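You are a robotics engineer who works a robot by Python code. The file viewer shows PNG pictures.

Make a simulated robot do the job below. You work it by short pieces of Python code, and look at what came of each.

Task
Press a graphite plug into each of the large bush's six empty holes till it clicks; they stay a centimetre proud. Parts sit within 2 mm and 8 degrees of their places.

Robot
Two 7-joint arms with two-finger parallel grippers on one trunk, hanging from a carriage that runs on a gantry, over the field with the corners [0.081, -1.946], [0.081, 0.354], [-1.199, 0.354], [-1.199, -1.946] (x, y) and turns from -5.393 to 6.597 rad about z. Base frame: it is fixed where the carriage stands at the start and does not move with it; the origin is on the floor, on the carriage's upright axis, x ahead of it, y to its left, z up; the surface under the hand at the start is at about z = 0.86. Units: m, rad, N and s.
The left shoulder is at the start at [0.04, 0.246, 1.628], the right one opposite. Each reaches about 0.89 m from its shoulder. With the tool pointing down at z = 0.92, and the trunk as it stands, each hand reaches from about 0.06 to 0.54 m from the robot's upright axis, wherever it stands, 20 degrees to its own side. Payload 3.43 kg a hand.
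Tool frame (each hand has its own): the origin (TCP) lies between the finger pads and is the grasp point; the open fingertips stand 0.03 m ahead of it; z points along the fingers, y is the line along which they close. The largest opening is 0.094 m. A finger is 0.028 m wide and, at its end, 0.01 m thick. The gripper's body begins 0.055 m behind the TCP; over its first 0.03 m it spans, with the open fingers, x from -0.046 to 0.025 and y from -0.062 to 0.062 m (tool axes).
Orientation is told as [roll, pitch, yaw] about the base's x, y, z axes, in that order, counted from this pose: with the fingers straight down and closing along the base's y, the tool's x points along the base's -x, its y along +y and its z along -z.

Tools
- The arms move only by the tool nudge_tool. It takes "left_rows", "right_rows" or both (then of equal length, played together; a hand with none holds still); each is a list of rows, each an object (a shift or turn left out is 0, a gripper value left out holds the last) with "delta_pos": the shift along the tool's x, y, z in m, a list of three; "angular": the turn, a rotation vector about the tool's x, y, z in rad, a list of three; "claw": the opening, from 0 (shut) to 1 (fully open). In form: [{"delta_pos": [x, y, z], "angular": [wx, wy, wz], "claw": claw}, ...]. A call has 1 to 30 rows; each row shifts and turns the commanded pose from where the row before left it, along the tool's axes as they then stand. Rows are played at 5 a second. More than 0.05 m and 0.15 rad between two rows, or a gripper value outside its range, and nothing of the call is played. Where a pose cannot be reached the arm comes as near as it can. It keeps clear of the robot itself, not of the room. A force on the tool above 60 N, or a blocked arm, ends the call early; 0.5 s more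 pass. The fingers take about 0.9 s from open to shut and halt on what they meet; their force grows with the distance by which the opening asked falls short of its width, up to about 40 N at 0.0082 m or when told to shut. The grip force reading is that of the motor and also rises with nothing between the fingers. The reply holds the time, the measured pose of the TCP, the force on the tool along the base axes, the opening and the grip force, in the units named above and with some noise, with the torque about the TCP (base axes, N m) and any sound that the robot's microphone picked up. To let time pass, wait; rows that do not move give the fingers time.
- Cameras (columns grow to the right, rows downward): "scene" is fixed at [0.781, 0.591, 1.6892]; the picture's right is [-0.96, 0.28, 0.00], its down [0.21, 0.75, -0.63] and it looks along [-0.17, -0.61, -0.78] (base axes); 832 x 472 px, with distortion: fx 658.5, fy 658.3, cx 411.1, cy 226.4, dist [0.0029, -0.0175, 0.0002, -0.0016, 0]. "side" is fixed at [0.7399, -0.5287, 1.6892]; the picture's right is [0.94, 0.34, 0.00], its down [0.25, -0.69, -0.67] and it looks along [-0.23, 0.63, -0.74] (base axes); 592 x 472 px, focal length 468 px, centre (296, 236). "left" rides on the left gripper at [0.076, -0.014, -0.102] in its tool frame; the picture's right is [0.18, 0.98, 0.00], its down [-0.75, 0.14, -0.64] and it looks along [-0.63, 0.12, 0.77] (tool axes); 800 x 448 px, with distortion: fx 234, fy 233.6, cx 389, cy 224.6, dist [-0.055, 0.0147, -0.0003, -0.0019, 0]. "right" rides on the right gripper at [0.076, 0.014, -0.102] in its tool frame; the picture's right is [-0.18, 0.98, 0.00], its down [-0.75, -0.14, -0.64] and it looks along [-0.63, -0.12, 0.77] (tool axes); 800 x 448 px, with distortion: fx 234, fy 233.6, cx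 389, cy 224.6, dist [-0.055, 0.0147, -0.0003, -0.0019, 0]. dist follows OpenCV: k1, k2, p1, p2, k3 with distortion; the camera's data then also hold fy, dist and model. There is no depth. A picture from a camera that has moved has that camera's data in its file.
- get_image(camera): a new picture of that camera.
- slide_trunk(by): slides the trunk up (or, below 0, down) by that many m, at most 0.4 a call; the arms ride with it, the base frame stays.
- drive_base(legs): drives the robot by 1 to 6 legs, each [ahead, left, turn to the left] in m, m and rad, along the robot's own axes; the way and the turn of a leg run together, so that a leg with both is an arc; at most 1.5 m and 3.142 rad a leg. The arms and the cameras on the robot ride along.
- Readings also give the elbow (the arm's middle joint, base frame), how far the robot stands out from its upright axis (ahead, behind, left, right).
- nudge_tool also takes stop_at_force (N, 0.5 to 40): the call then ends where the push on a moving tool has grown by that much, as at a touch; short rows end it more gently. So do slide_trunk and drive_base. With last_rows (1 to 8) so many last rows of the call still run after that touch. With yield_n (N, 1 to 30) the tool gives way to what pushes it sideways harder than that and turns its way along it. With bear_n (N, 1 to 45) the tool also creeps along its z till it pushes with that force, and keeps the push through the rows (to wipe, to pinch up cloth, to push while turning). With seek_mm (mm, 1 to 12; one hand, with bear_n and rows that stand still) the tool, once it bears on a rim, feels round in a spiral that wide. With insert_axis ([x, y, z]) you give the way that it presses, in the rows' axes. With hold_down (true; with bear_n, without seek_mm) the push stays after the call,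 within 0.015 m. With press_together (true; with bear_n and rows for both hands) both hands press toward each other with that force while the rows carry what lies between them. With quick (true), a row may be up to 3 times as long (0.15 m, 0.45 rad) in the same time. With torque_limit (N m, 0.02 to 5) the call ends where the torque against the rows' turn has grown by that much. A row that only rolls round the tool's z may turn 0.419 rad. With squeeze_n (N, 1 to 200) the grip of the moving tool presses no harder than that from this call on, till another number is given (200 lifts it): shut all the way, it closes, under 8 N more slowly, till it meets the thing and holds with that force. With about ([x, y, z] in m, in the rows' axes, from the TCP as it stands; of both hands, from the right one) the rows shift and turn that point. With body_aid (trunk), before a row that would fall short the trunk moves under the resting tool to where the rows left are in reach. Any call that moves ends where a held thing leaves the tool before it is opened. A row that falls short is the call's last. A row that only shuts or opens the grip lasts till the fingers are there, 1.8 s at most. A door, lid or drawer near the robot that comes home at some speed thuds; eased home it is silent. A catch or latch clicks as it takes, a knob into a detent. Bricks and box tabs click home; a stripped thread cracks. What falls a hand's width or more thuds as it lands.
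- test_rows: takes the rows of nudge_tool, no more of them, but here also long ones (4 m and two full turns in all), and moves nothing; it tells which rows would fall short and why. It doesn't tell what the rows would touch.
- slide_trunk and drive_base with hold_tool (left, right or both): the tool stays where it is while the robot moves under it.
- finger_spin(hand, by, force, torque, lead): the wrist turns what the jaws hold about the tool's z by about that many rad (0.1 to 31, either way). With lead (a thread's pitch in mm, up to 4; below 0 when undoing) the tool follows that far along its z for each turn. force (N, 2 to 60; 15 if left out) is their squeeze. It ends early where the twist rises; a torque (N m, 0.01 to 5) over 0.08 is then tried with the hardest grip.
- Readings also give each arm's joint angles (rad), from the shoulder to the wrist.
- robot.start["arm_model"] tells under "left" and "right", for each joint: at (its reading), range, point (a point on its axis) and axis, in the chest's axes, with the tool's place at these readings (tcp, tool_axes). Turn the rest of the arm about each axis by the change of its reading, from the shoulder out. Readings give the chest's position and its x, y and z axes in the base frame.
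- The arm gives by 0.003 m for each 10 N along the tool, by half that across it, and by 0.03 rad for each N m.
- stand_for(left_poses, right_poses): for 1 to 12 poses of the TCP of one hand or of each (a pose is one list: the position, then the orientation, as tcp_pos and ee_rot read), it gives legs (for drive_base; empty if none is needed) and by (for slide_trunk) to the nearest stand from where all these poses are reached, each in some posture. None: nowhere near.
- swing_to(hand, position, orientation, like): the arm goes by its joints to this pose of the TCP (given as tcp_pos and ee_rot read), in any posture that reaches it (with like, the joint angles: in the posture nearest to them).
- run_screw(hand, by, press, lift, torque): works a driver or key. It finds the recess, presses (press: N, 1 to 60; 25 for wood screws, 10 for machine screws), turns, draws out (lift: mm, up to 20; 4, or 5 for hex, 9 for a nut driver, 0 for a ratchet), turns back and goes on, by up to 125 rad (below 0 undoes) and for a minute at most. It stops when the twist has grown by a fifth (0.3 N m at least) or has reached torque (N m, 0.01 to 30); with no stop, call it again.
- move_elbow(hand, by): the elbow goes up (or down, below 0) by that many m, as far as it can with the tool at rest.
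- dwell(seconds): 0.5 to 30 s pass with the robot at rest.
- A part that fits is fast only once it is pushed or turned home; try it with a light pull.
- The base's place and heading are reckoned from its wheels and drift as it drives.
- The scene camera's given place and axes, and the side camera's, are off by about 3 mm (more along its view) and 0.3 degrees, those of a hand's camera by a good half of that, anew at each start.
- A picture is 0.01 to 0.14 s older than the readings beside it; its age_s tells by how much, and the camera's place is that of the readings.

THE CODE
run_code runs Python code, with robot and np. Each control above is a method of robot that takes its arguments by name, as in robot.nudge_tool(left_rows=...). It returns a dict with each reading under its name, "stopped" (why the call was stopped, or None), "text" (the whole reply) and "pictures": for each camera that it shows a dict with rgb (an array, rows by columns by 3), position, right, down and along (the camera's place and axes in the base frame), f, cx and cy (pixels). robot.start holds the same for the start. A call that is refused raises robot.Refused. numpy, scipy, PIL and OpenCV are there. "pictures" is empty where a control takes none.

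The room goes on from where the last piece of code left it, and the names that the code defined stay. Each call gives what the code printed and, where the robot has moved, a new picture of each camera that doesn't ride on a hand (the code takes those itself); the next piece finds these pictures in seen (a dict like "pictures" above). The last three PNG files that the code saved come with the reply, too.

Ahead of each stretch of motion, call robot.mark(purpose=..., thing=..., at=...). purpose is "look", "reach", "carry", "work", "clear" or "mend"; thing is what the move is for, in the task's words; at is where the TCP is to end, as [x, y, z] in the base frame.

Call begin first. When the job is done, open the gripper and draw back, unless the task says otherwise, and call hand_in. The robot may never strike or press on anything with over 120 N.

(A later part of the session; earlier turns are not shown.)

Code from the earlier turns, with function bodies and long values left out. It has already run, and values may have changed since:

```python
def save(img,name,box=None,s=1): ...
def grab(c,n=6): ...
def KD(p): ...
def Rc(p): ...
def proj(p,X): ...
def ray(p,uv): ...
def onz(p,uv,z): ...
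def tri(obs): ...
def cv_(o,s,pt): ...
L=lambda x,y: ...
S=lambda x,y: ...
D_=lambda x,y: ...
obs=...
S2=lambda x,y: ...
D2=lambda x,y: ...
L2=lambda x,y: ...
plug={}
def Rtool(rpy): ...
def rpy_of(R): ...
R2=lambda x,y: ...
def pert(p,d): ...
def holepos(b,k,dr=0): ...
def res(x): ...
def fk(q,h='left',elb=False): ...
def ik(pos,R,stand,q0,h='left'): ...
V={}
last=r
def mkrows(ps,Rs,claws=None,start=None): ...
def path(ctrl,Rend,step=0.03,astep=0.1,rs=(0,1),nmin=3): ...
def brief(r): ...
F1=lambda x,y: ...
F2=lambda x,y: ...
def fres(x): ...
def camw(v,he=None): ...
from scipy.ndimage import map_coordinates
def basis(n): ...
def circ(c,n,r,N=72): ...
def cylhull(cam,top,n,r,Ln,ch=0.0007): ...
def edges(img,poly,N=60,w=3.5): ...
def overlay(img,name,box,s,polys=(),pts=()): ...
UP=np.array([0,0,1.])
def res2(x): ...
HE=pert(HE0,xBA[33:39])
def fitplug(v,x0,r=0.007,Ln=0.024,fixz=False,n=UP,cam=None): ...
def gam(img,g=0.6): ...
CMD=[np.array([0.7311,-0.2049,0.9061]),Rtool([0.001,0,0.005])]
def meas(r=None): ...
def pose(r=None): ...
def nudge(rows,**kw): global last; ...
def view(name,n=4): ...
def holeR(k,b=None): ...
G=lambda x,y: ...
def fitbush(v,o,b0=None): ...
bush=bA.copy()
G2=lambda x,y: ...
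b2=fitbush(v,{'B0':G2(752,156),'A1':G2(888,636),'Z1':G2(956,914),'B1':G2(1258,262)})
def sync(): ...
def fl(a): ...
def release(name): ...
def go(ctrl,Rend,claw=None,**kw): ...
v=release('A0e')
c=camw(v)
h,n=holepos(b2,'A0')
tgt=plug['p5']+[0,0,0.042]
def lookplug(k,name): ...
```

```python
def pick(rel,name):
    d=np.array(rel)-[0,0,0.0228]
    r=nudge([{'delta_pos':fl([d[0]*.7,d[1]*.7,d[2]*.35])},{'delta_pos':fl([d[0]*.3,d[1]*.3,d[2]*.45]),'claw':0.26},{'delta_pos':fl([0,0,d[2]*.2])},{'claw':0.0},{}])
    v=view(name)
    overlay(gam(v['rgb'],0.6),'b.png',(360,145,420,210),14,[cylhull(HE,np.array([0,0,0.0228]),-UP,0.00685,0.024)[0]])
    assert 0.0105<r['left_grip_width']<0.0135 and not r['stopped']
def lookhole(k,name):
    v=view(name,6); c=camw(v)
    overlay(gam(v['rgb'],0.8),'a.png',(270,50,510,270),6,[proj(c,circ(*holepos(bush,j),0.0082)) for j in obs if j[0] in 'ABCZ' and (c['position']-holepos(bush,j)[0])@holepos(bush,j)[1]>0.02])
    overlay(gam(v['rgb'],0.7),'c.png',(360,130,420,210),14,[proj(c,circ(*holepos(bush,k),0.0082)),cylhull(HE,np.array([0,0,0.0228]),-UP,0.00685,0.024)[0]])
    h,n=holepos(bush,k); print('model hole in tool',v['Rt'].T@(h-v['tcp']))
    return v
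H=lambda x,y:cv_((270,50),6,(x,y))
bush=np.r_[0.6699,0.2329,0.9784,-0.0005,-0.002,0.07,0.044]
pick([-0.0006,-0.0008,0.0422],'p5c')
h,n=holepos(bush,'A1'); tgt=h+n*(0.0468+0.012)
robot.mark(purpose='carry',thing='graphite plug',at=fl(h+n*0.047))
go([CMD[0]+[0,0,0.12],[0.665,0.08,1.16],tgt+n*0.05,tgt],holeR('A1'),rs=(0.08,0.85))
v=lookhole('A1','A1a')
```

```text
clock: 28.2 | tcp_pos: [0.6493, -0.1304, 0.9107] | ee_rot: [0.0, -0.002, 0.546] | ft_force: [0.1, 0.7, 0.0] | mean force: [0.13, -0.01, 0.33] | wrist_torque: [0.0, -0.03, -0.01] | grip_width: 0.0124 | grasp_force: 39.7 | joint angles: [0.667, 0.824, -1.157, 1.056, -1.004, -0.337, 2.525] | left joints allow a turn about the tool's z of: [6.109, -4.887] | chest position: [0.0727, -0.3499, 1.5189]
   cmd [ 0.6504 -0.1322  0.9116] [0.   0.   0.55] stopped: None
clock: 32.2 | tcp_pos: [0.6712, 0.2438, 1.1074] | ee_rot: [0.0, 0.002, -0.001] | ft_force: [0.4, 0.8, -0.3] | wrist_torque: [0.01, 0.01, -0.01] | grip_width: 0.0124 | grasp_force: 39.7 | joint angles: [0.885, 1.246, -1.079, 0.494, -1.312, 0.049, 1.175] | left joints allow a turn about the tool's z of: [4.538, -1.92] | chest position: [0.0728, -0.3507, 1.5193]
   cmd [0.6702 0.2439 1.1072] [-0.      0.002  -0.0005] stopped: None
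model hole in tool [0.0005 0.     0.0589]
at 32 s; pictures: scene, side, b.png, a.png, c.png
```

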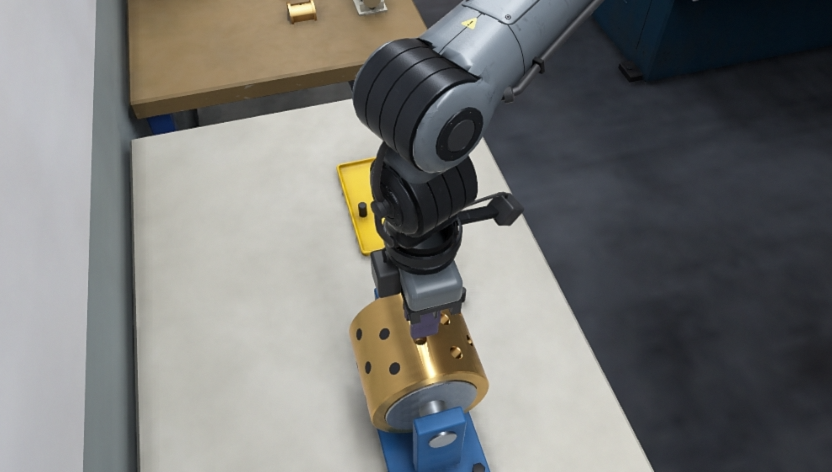

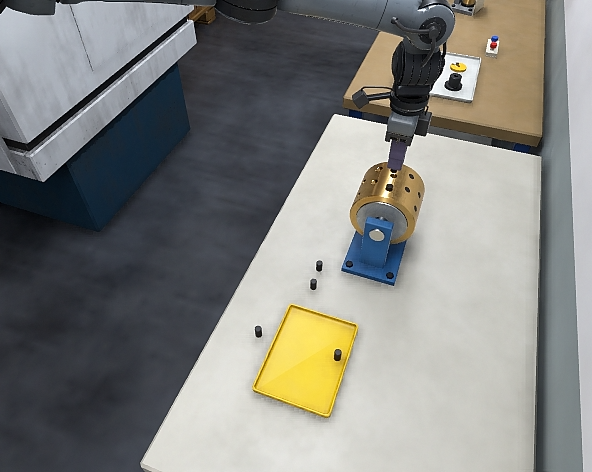

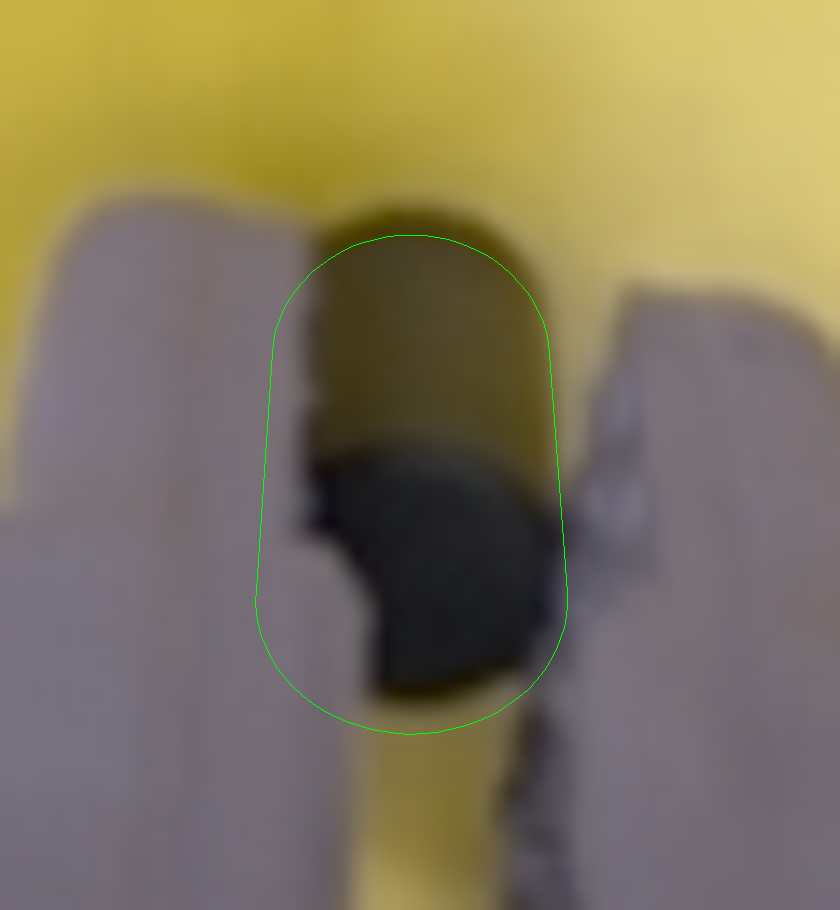

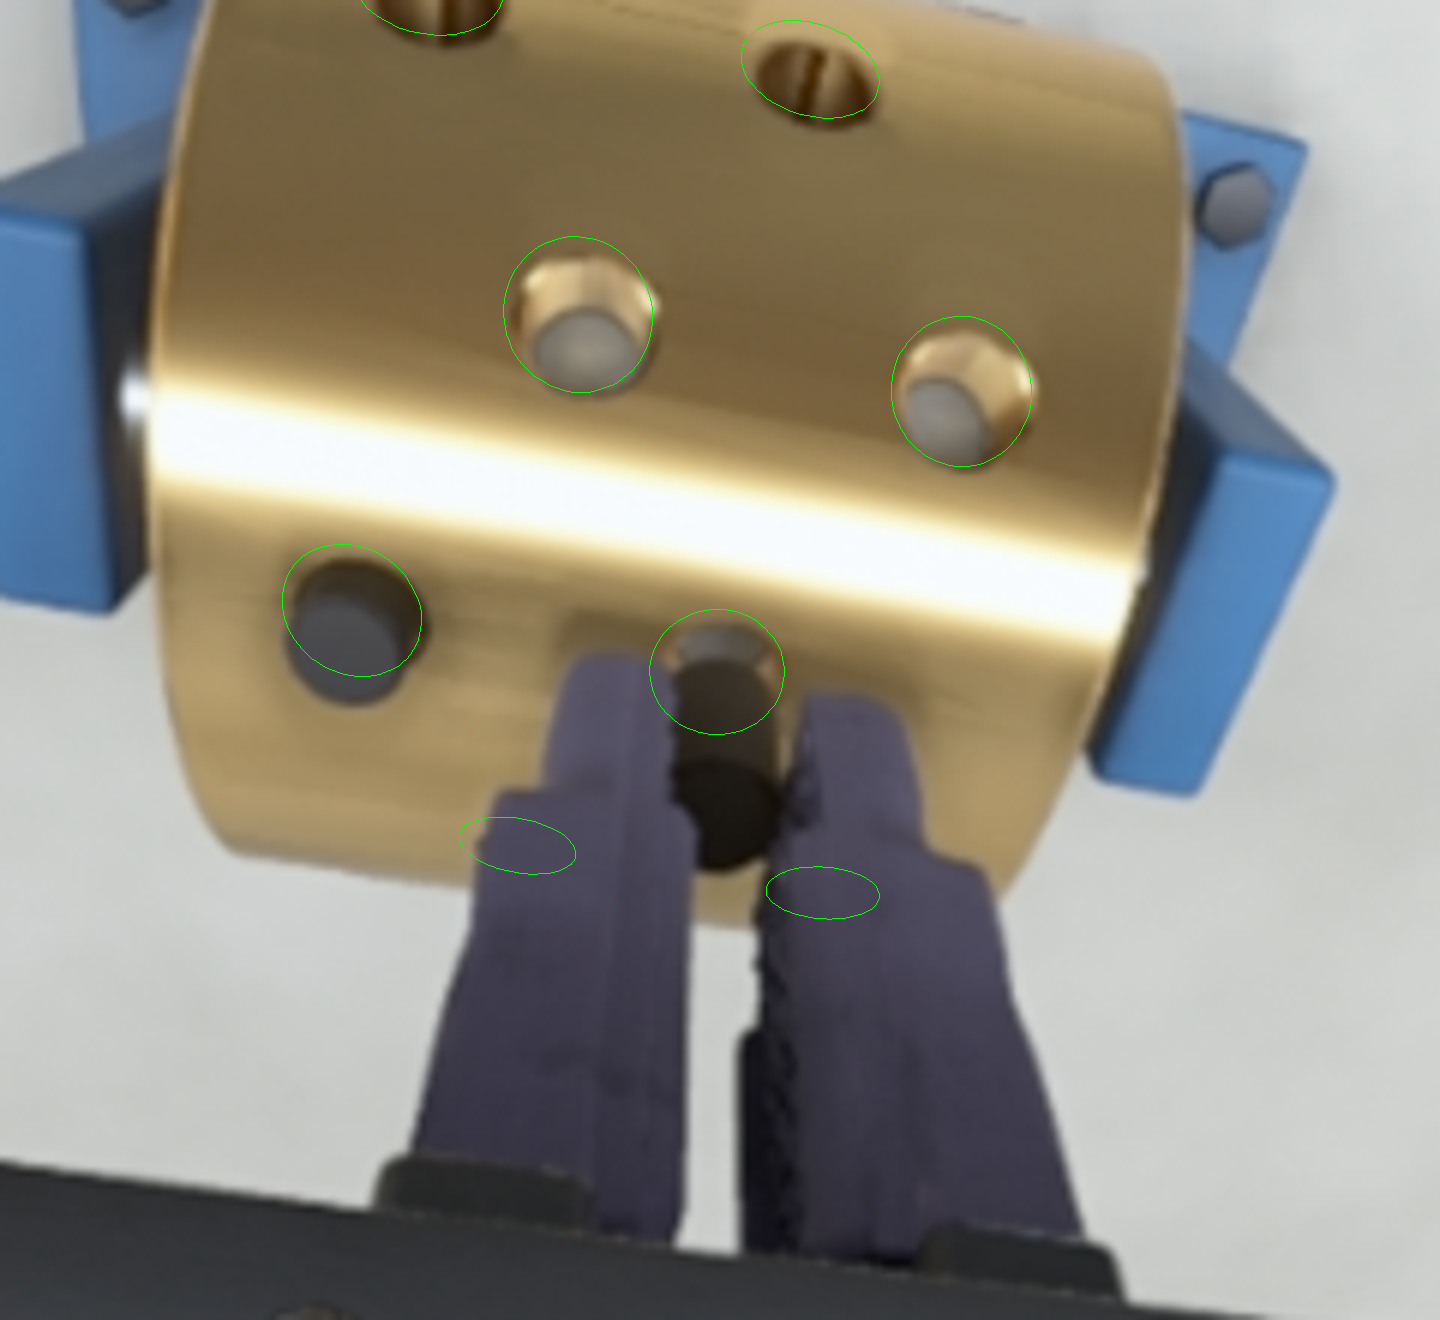

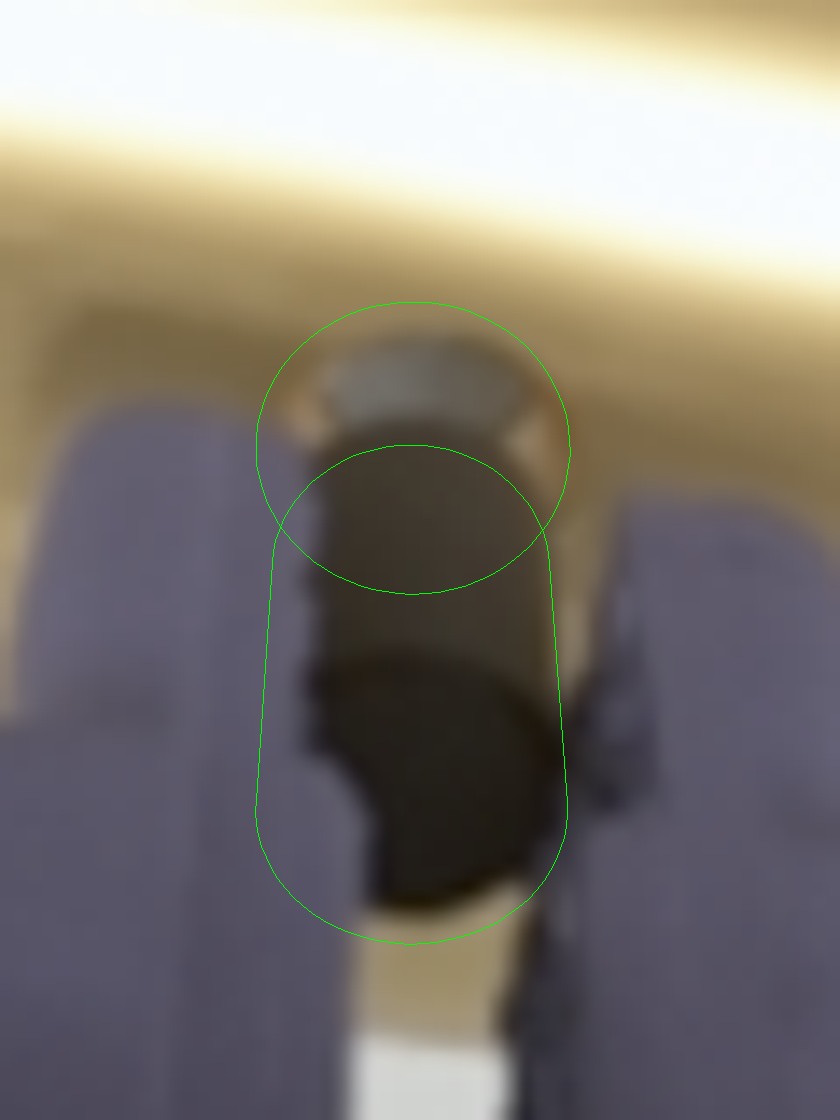

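```python
def held(v,zt=0.0228):
    g=v['rgb'][...,:2].mean(2); ys=np.arange(155,205,0.05)
    prof=np.mean([map_coordinates(g,[ys-.5,np.full_like(ys,u-.5)],order=3) for u in(388.5,389.3,390.1)],0); gr=np.gradient(prof)
    a=ys[(ys>157)&(ys<166)][np.argmin(gr[(ys>157)&(ys<166)])]; b=ys[ys>191][np.argmax(gr[ys>191])]
    def ext(x): u=cylhull(HE,np.array([x,0,zt]),-UP,0.00685,0.024)[0]; return np.array([u[:,1].min(),u[:,1].max()])
    e0,e1=ext(0),ext(0.001); return (np.array([a,b])-e0)/(e1-e0)*0.001
print('held x (end, top): first',held(V['p6c']),held(V['A0a']),held(V['A0d'])[1],' second',held(V['p5c']),held(v))
b3=fitbush(v,{'B0':H(586,326),'B1':H(966,400),'C1':H(817,83),'A1':H(720,678)})
h,n=holepos(b3,'A1'); print(h,v['Rt'].T@(h-v['tcp']))
w=V['A0c']; b4=fitbush(w,{'B0':G2(768,223),'A1':G2(910,729),'Z1':G2(979,1010),'B1':G2(1311,333)}); print('seated hole in tool',w['Rt'].T@(holepos(b4,'A0')[0]-w['tcp']))
rows=[{'delta_pos':[-0.0017,0.0003,0.005]},{'delta_pos':[0,0,0.005]}]+[{'delta_pos':[0,0,0.002]}]*9
print(robot.test_rows(left_rows=rows)['text'])
```

```text
held x (end, top): first [ 0.0004 -0.0001] [-0.     -0.0002] -0.00012954440643511274  second [0.0015 0.0013] [0.0015 0.0013]
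[ 0.671   0.2337  0.9774 -0.0033 -0.0008] [ 0.02 -0.22 -0.16  0.27 -0.18 -0.16  0.33  0.13] [0.0003 0.0002 0.0007 0.0033 0.0051]
[0.6711 0.2447 1.0474] [-0.0005  0.0009  0.0599]
[ 0.6698  0.2328  0.9771 -0.0002 -0.0008] [-0.16 -0.19  0.31  0.29 -0.13 -0.15 -0.03  0.07] [0.0004 0.0002 0.0005 0.0028 0.0047]
seated hole in tool [ 0.0007 -0.0006  0.0311]
every row is in reach
at 32 s; pictures: scene, side
```

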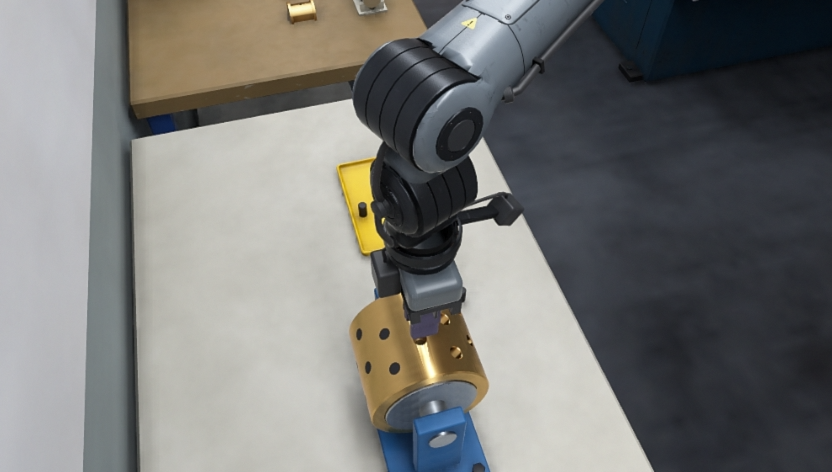

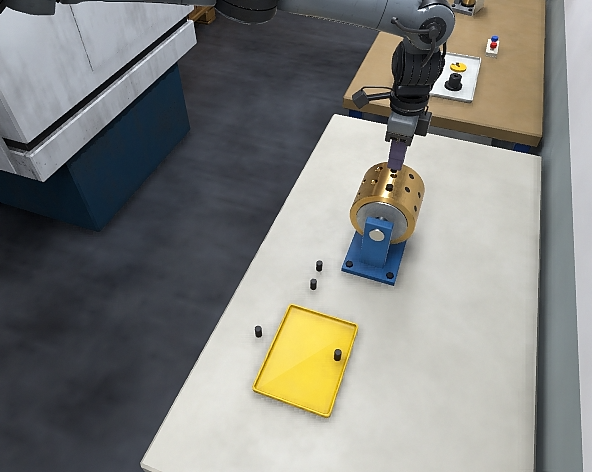

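```python
def insert(k,dx,dy,dist,name,force=10):
    h,n=holepos(bush,k)
    robot.mark(purpose='work',thing='graphite plug',at=fl(h+n*0.0315))
    free=dist-0.0468-0.002; rest=dist-0.0292-free
    rows=[{'delta_pos':[dx*.75,dy*.75,free*.5]},{'delta_pos':[dx*.25,dy*.25,free*.5]}]+[{'delta_pos':[0,0,rest/9]}]*9
    r=nudge(rows,stop_at_force=force)
    if r['stopped']: sync()
    after(k,name); return r
def after(k,name):
    h,n=holepos(bush,k)
    print('height of TCP over hole',round((meas()[0]-h)@n,4),'force in tool',CMD[1].T@np.array(last['left_ft_force']))
    v=view(name); c=camw(v); print('held',held(v))
    overlay(gam(v['rgb'],0.7),'a.png',(270,50,510,270),6,[])
r=insert('A1',-0.0022,0.0009,0.0596,'A1b')
```

```text
clock: 35.3 | tcp_pos: [0.6727, 0.2449, 1.0799] | ee_rot: [0.0, 0.003, -0.001] | ft_force: [-0.9, -0.3, 0.6] | wrist_torque: [-0.04, -0.02, 0.03] | grip_width: 0.0124 | grasp_force: 39.9 | joint angles: [0.995, 1.164, -1.436, 0.379, -1.21, 0.281, 1.222] | left joints allow a turn about the tool's z of: [4.712, -1.92] | chest position: [0.0728, -0.3496, 1.517] | heard: snap | stopped in row 11 (left hand): the force on the tool changed by as much as was asked; the commanded pose now lies on the row's line, as far along as the tool got
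   cmd [0.6723 0.2448 1.0768] [-0.      0.002  -0.0005] stopped: stopped in row 11 (left hand): the force on the tool changed by as much as was asked; the commanded pose now lies on the row's line, as far along as the tool got
height of TCP over hole 0.0315 force in tool [ 0.901  -0.3004 -0.5982]
held [0.0028 0.0013]
at 35 s; pictures: scene, side, a.png
```

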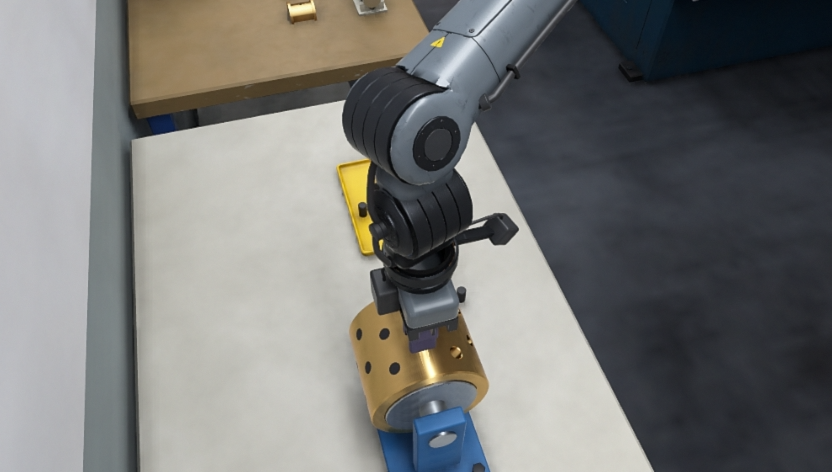

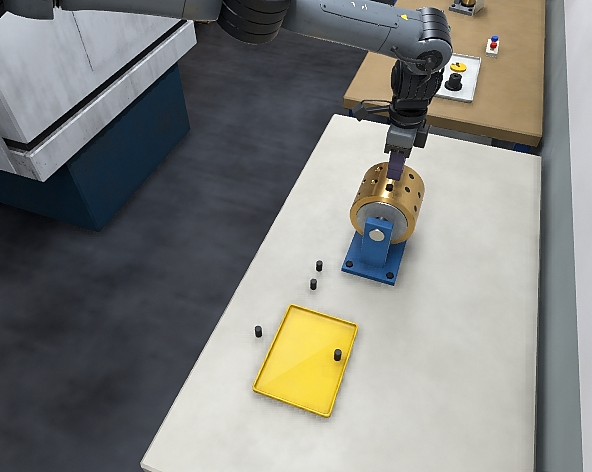

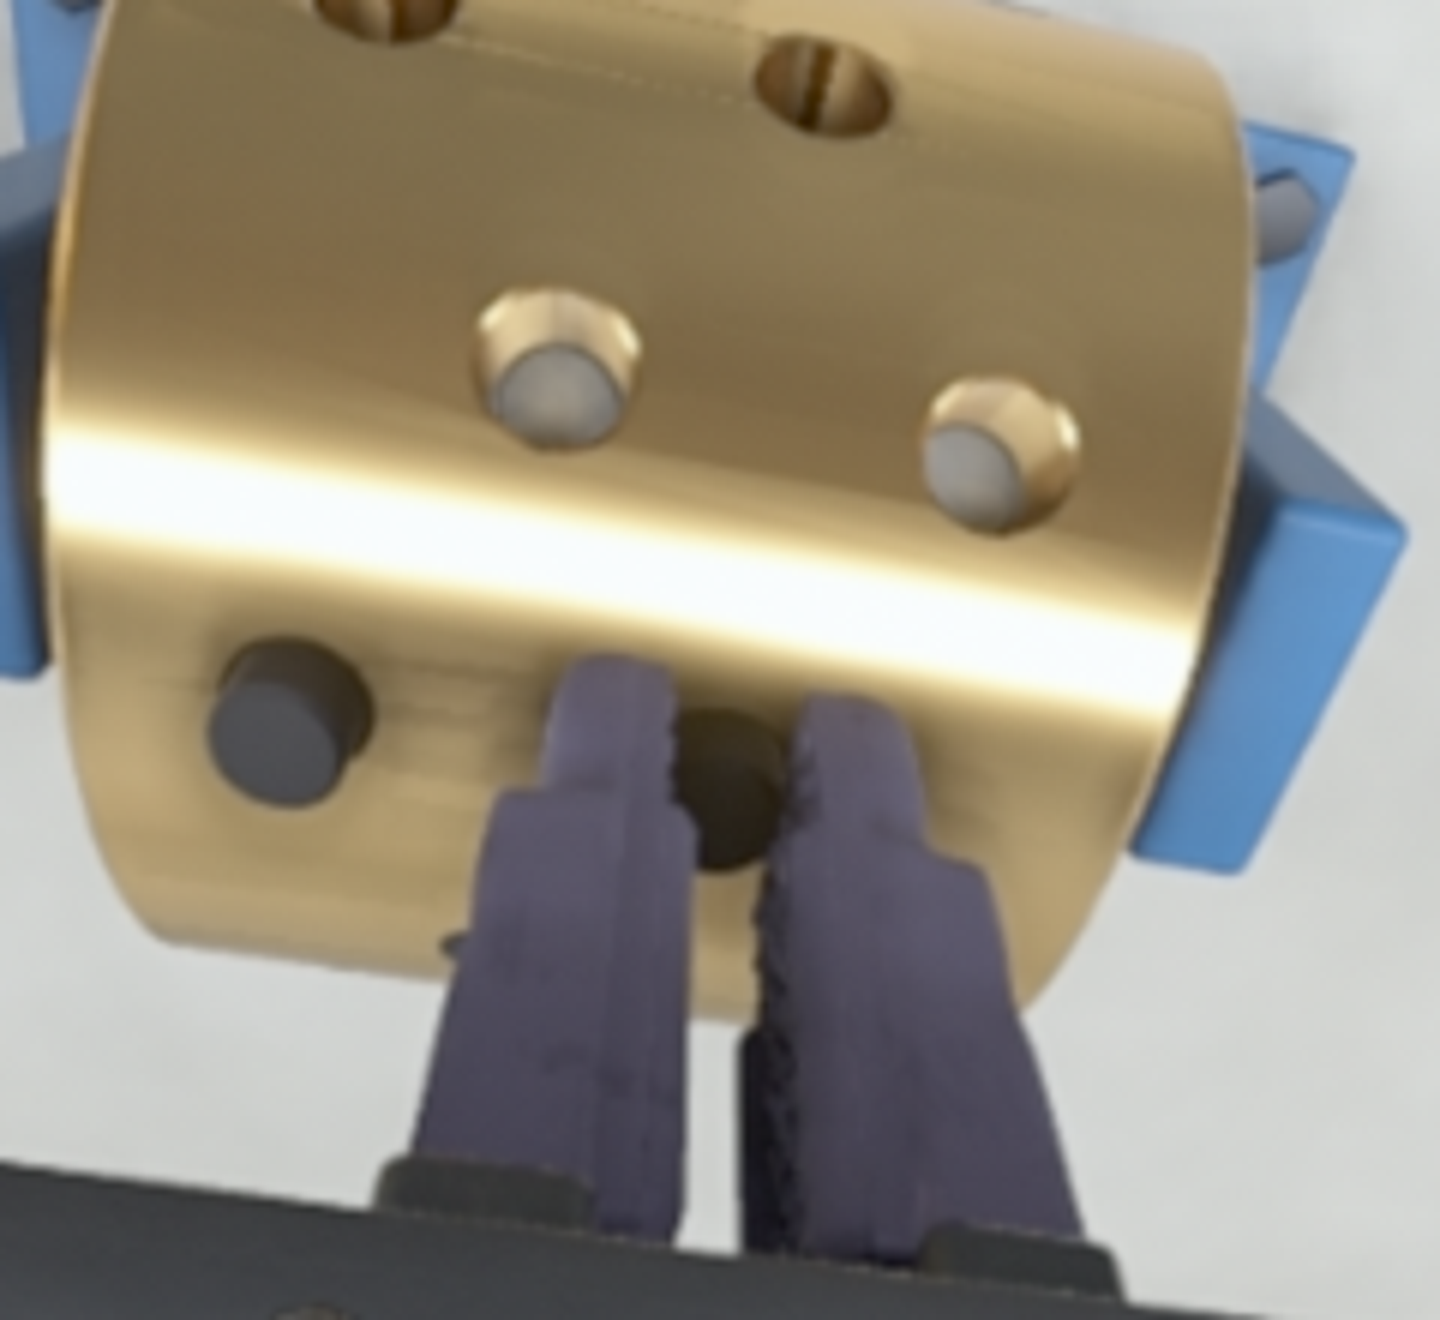

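```python
def pull():
    f0=(CMD[1].T@np.array(last['left_ft_force']))[2]; p0=meas()[0]
    d=0.002+max(0,-f0-1)*0.00045
    r=nudge([{'delta_pos':[0,0,-float(d)]},{},{}])
    f=(CMD[1].T@np.array(r['left_mean force'] if 'left_mean force' in r else r['left_ft_force']))[2]; mv=-(meas()[0]-p0)@CMD[1][:,2]
    print('pull',round(f,1),'N, moved',round(mv,4)); return f>2 and mv<0.001
if pull():
    release('A1e')
    tgt=plug['p4']+[0,0,0.040]
    robot.mark(purpose='reach',thing='graphite plug',at=fl(plug['p4']+[0,0,0.0228]))
    go([[0.668,0.10,1.135],tgt+[0,0,0.12],tgt],Rtool([0,0,0.0]))
    rel=lookplug('p4','p4a')
```

```text
clock: 36.0 | tcp_pos: [0.6726, 0.2448, 1.0799] | ee_rot: [0.0, 0.002, -0.001] | ft_force: [0.2, 0.4, -3.0] | mean force: [0.02, 0.88, -2.73] | wrist_torque: [0.02, -0.04, -0.01] | grip_width: 0.0124 | grasp_force: 39.8 | joint angles: [0.99, 1.171, -1.426, 0.389, -1.208, 0.272, 1.225] | left joints allow a turn about the tool's z of: [4.712, -1.92] | chest position: [0.0727, -0.3497, 1.517]
   cmd [0.6723 0.2448 1.0819] [-0.      0.002  -0.0005] stopped: None
pull 2.7 N, moved -0.0
clock: 37.6 | tcp_pos: [0.6735, 0.2438, 1.1073] | ee_rot: [0.0, 0.002, -0.001] | ft_force: [-0.3, 0.2, 0.2] | wrist_torque: [0.02, 0.03, -0.02] | grip_width: 0.0304 | grasp_force: 0.2 | joint angles: [1.011, 1.251, -1.361, 0.515, -1.258, 0.194, 1.248] | left joints allow a turn about the tool's z of: [4.712, -2.269] | chest position: [0.0728, -0.3498, 1.5171]
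   cmd [0.6724 0.2448 1.1059] [-0.      0.002  -0.0005] stopped: None
clock: 41.0 | tcp_pos: [0.6654, -0.0977, 0.9305] | ee_rot: [0.0, 0.002, -0.001] | ft_force: [-0.1, 0.1, 0.1] | wrist_torque: [0.01, 0.01, 0.04] | grip_width: 0.0304 | grasp_force: 0.1 | joint angles: [0.759, 0.888, -1.288, 1.047, -0.997, -0.223, 1.991] | left joints allow a turn about the tool's z of: [5.585, -5.585] | chest position: [0.0725, -0.3505, 1.5185]
   cmd [ 0.6655 -0.0998  0.929 ] [0. 0. 0.] stopped: None
p4 fixed z [ 0.664  -0.0999  0.889 ] 0.10652190568802666 free [ 0.6646 -0.0998  0.8877] 0.10186913280534782 rel [ 0.0013 -0.0012  0.0408] rel free [ 0.0007 -0.0011  0.042 ]
at 41 s; pictures: scene, side, a.png
```

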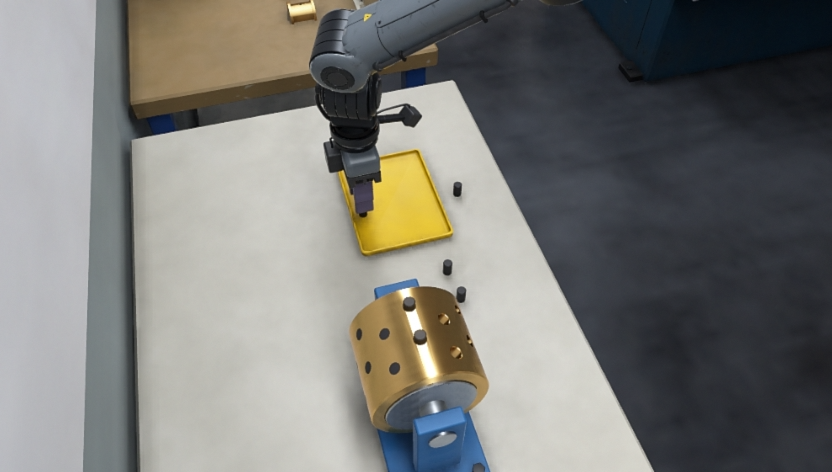

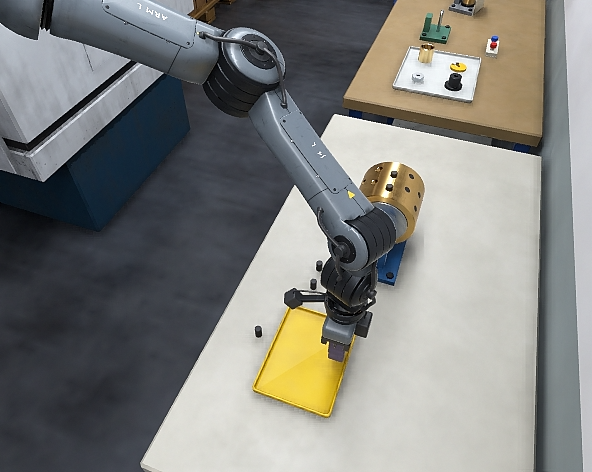

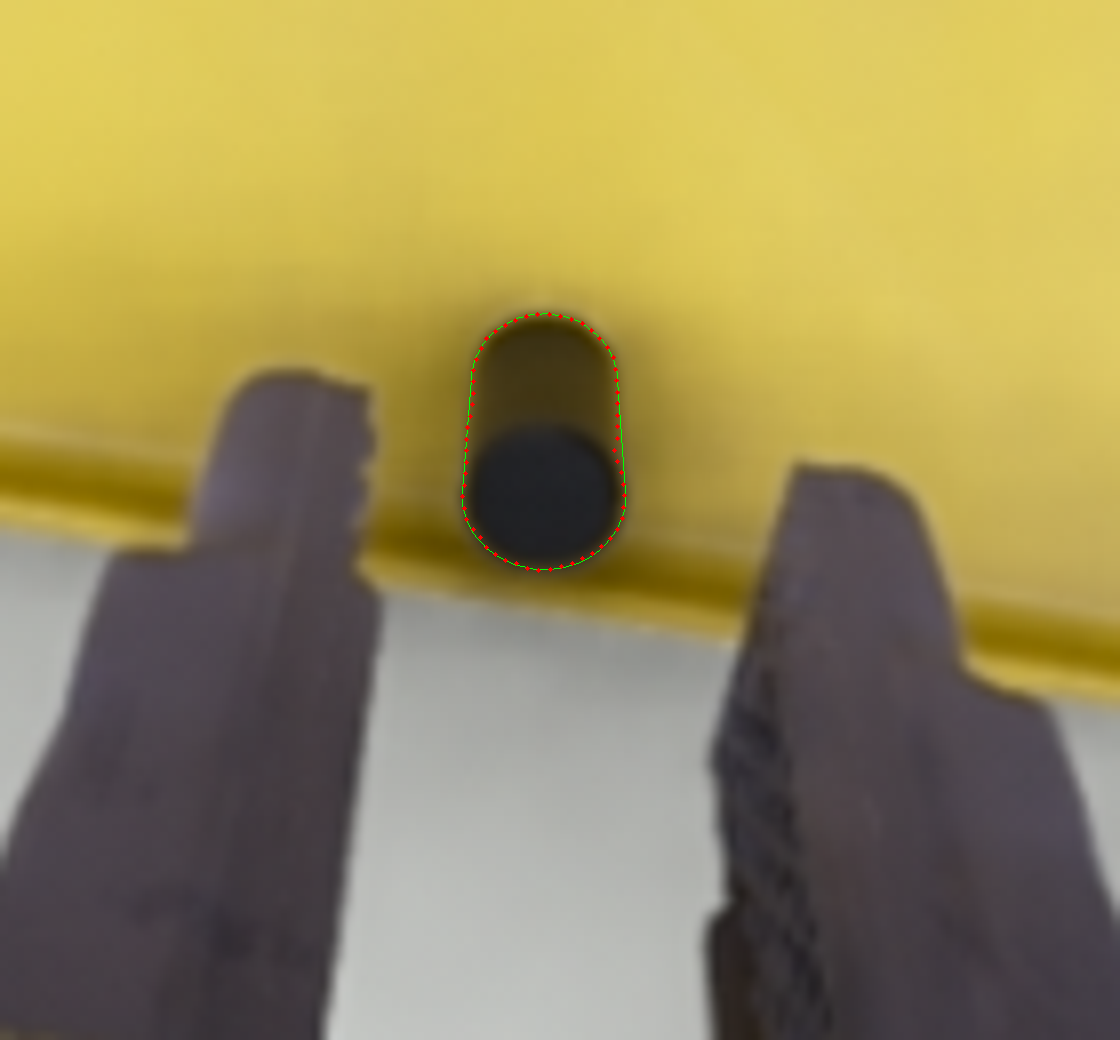

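```python
bush=np.r_[0.6705,0.2333,0.978,-0.001,-0.002,0.07,0.044]
pick([0.0012,-0.0011,0.0412],'p4c')
hx=float(np.clip(np.mean(held(V['p4c'])),-0.003,0.003)); print(held(V['p4c']))
k='B1'; h,n=holepos(bush,k); tgt=h+n*(0.0468+0.012)-holeR(k)[:,0]*hx
robot.mark(purpose='carry',thing='graphite plug',at=fl(h+n*0.047))
go([CMD[0]+[0,0,0.10],[0.60,0.10,1.13],tgt+n*0.045,tgt],holeR(k),rs=(0.1,0.85))
v=lookhole(k,k+'a'); print(held(v))
```

```text
clock: 42.5 | tcp_pos: [0.6651, -0.1001, 0.9114] | ee_rot: [0.0, 0.002, -0.001] | ft_force: [0.1, 0.9, 0.5] | mean force: [0.04, 0.14, 0.61] | wrist_torque: [0.03, 0.02, 0.0] | grip_width: 0.0126 | grasp_force: 39.5 | joint angles: [0.744, 0.843, -1.297, 0.972, -0.96, -0.211, 1.958] | left joints allow a turn about the tool's z of: [5.585, -5.585] | chest position: [0.0724, -0.3506, 1.5185]
   cmd [ 0.6643 -0.1009  0.9106] [0. 0. 0.] stopped: None
[-0.0009 -0.0009]
clock: 46.2 | tcp_pos: [0.6066, 0.2678, 1.0882] | ee_rot: [0.002, -0.518, -0.003] | ft_force: [-0.2, -0.3, -0.6] | wrist_torque: [0.02, -0.01, 0.04] | grip_width: 0.0126 | grasp_force: 40.4 | joint angles: [0.574, 1.766, -1.684, 1.408, 0.028, 0.161, 1.911] | left joints allow a turn about the tool's z of: [5.061, -1.222] | chest position: [0.0728, -0.3517, 1.5202]
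   cmd [0.6056 0.2664 1.0892] [ 0.     -0.5216 -0.001 ] stopped: None
model hole in tool [-0.0009 -0.0008  0.0581]
[-0.0006 -0.0008]
at 46 s; pictures: scene, side, b.png, a.png, c.png
```

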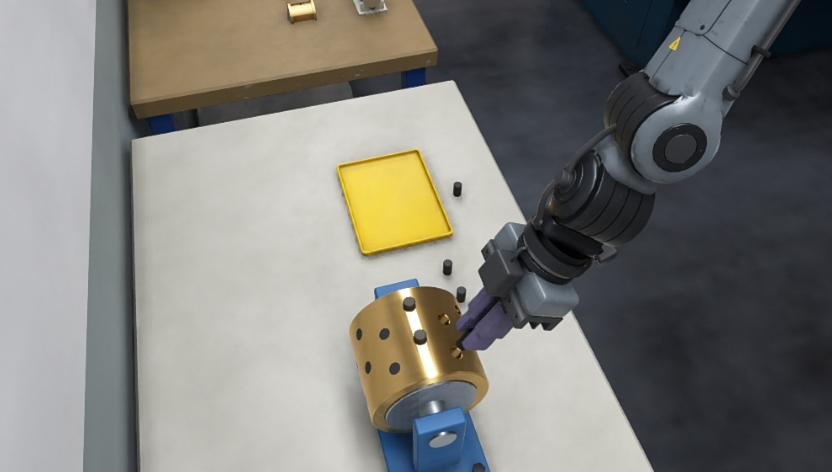

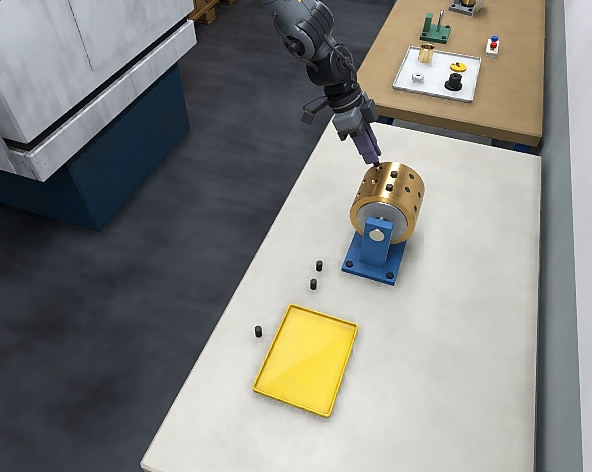

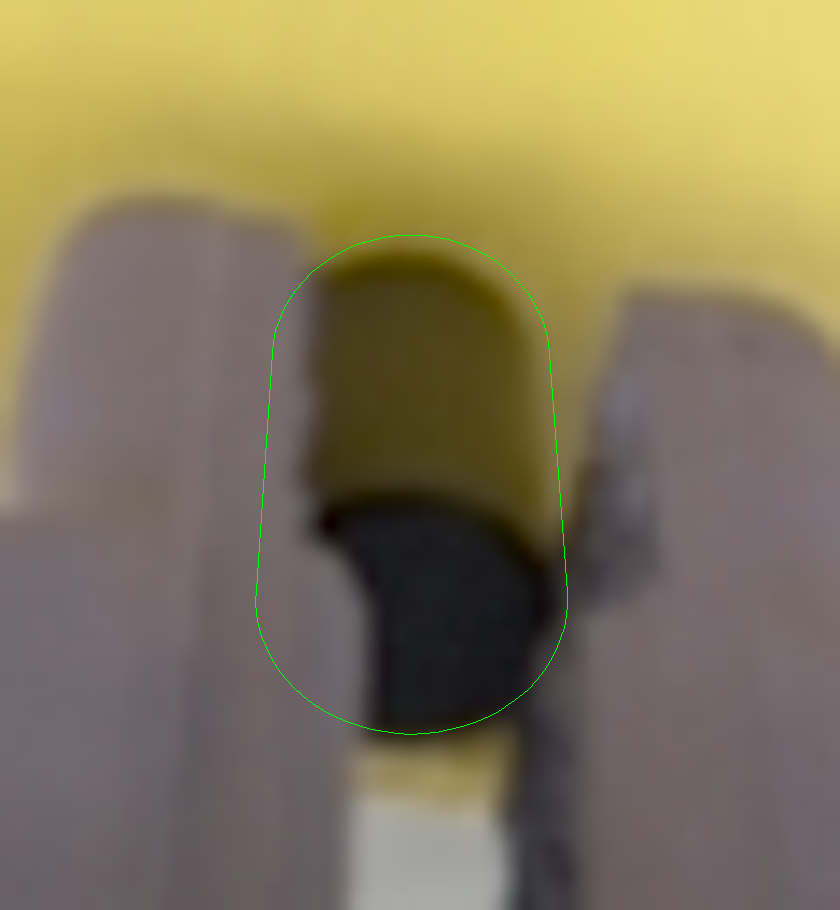

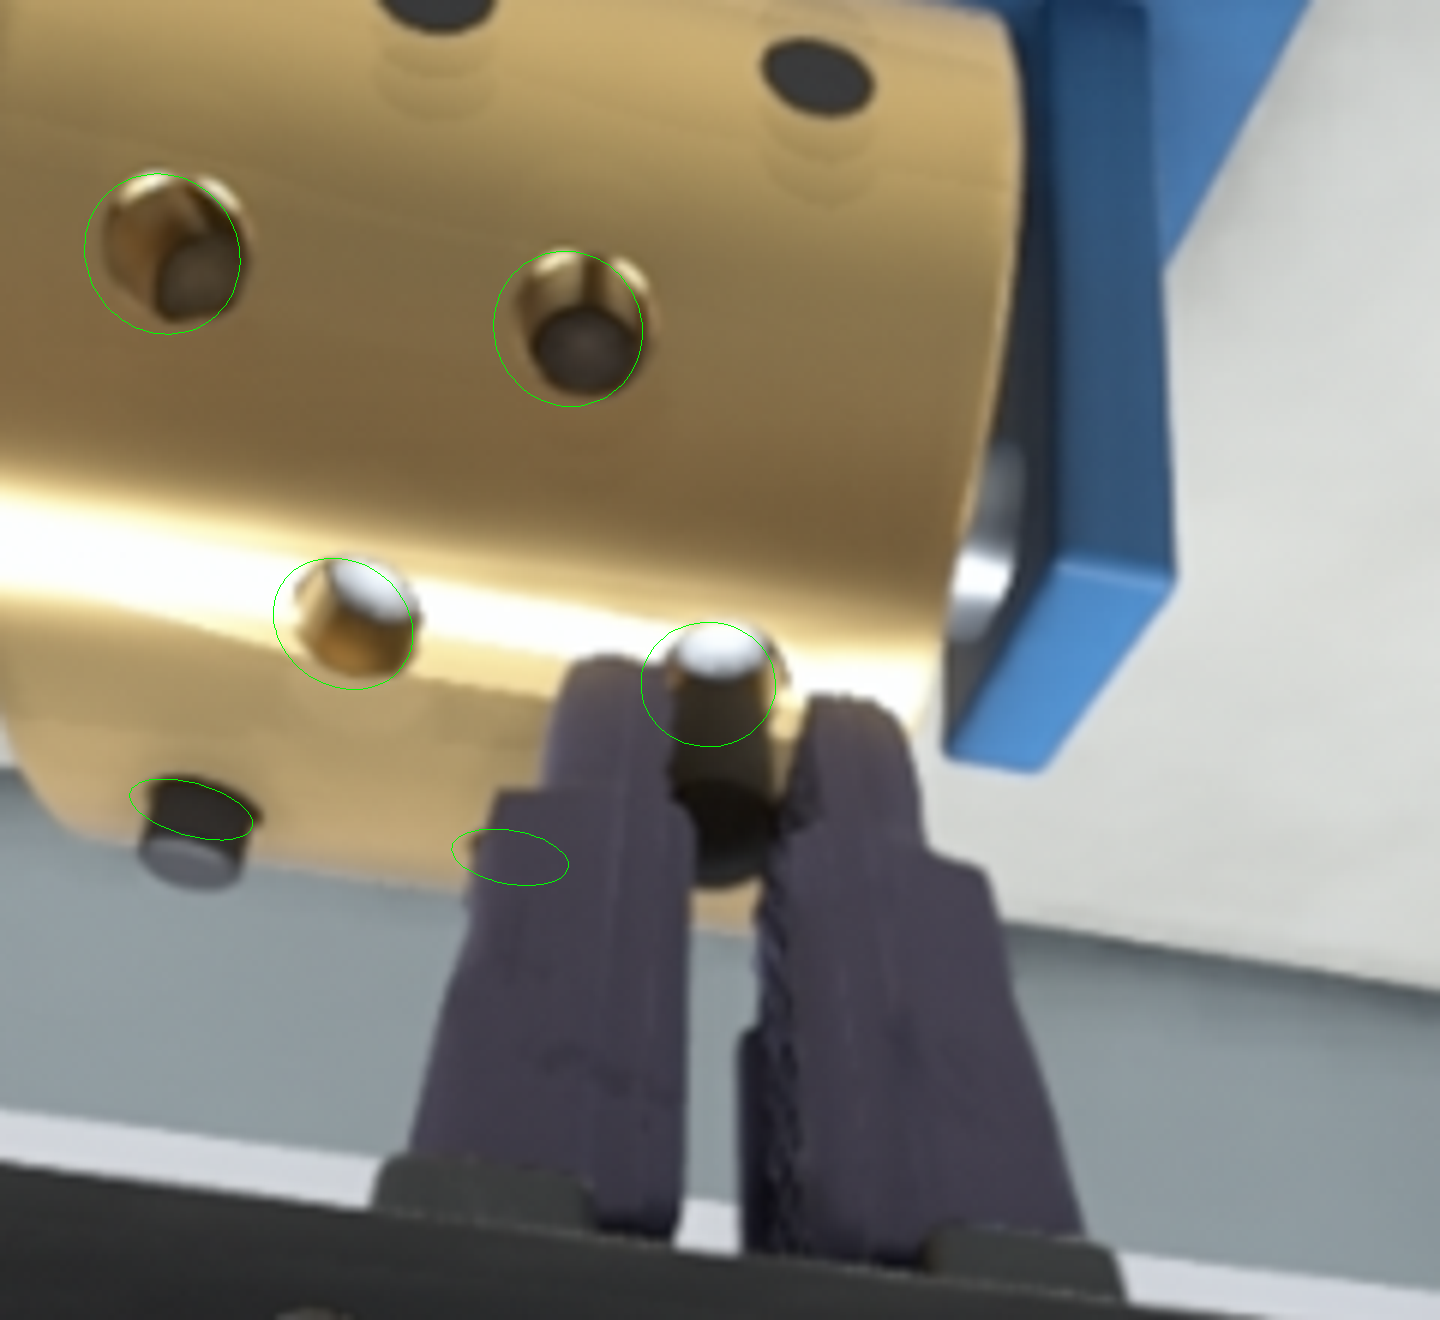

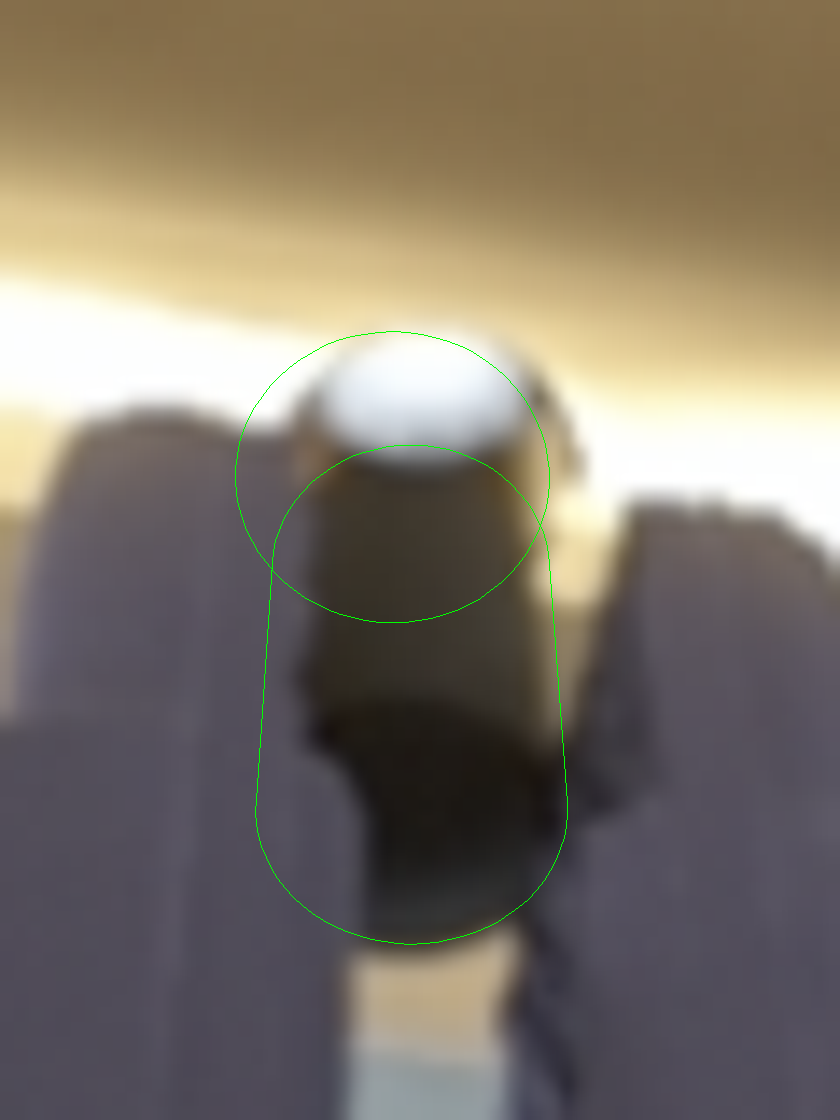

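```python
w=V['A1b']; b4=fitbush(w,{'B0':H(556,367),'B1':H(1000,454),'C1':H(826,84)}); print('seated hole in tool',w['Rt'].T@(holepos(b4,'A1')[0]-w['tcp']))
b3=fitbush(v,{'C0':H(177,247),'C1':H(583,322),'B0':H(357,617),'B1':H(723,679),'D1':H(817,77)})
h,n=holepos(b3,'B1'); e=v['Rt'].T@(h-v['tcp']); print(h,e,v['Rt'].T@n)
dx,dy=float(e[0]-(-0.0008+0.0003)),float(e[1]+0.0003); print(dx,dy)
assert abs(dx)<0.002 and abs(dy)<0.002
r=insert('B1',dx,dy,float(e[2]),'B1b')
```

```text
[ 0.6709  0.2337  0.9776 -0.0019  0.0009] [ 0.15  0.05 -0.04  0.14 -0.12 -0.19] [0.0003 0.0002 0.0007 0.0036 0.005 ]
seated hole in tool [ 0.0016 -0.0002  0.0323]
[ 0.6695  0.2348  0.9775 -0.0021 -0.0016] [ 0.1  -0.14  0.17 -0.03  0.04  0.22 -0.06  0.09 -0.27 -0.1 ] [0.0003 0.0002 0.0004 0.0032 0.0051]
[0.6347 0.2679 1.0382] [0.0002 0.0008 0.0581] [ 0.004   0.0016 -1.    ]
0.000703726808610479 0.001097061009048022
clock: 49.2 | tcp_pos: [0.619, 0.267, 1.0657] | ee_rot: [0.002, -0.52, -0.003] | ft_force: [1.7, -0.7, 0.4] | wrist_torque: [0.04, -0.06, 0.02] | grip_width: 0.0126 | grasp_force: 39.9 | joint angles: [0.567, 1.684, -1.696, 1.316, 0.047, 0.171, 1.927] | left joints allow a turn about the tool's z of: [5.061, -1.047] | chest position: [0.073, -0.3517, 1.5201] | heard: snap | stopped in row 11 (left hand): the force on the tool changed by as much as was asked; the commanded pose now lies on the row's line, as far along as the tool got
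   cmd [0.6194 0.2674 1.0638] [ 0.     -0.5216 -0.001 ] stopped: stopped in row 11 (left hand): the force on the tool changed by as much as was asked; the commanded pose now lies on the row's line, as far along as the tool got
height of TCP over hole 0.0317 force in tool [-1.6739 -0.6983  0.5006]
held [-0.0025 -0.0009]
at 49 s; pictures: scene, side, a.png
```

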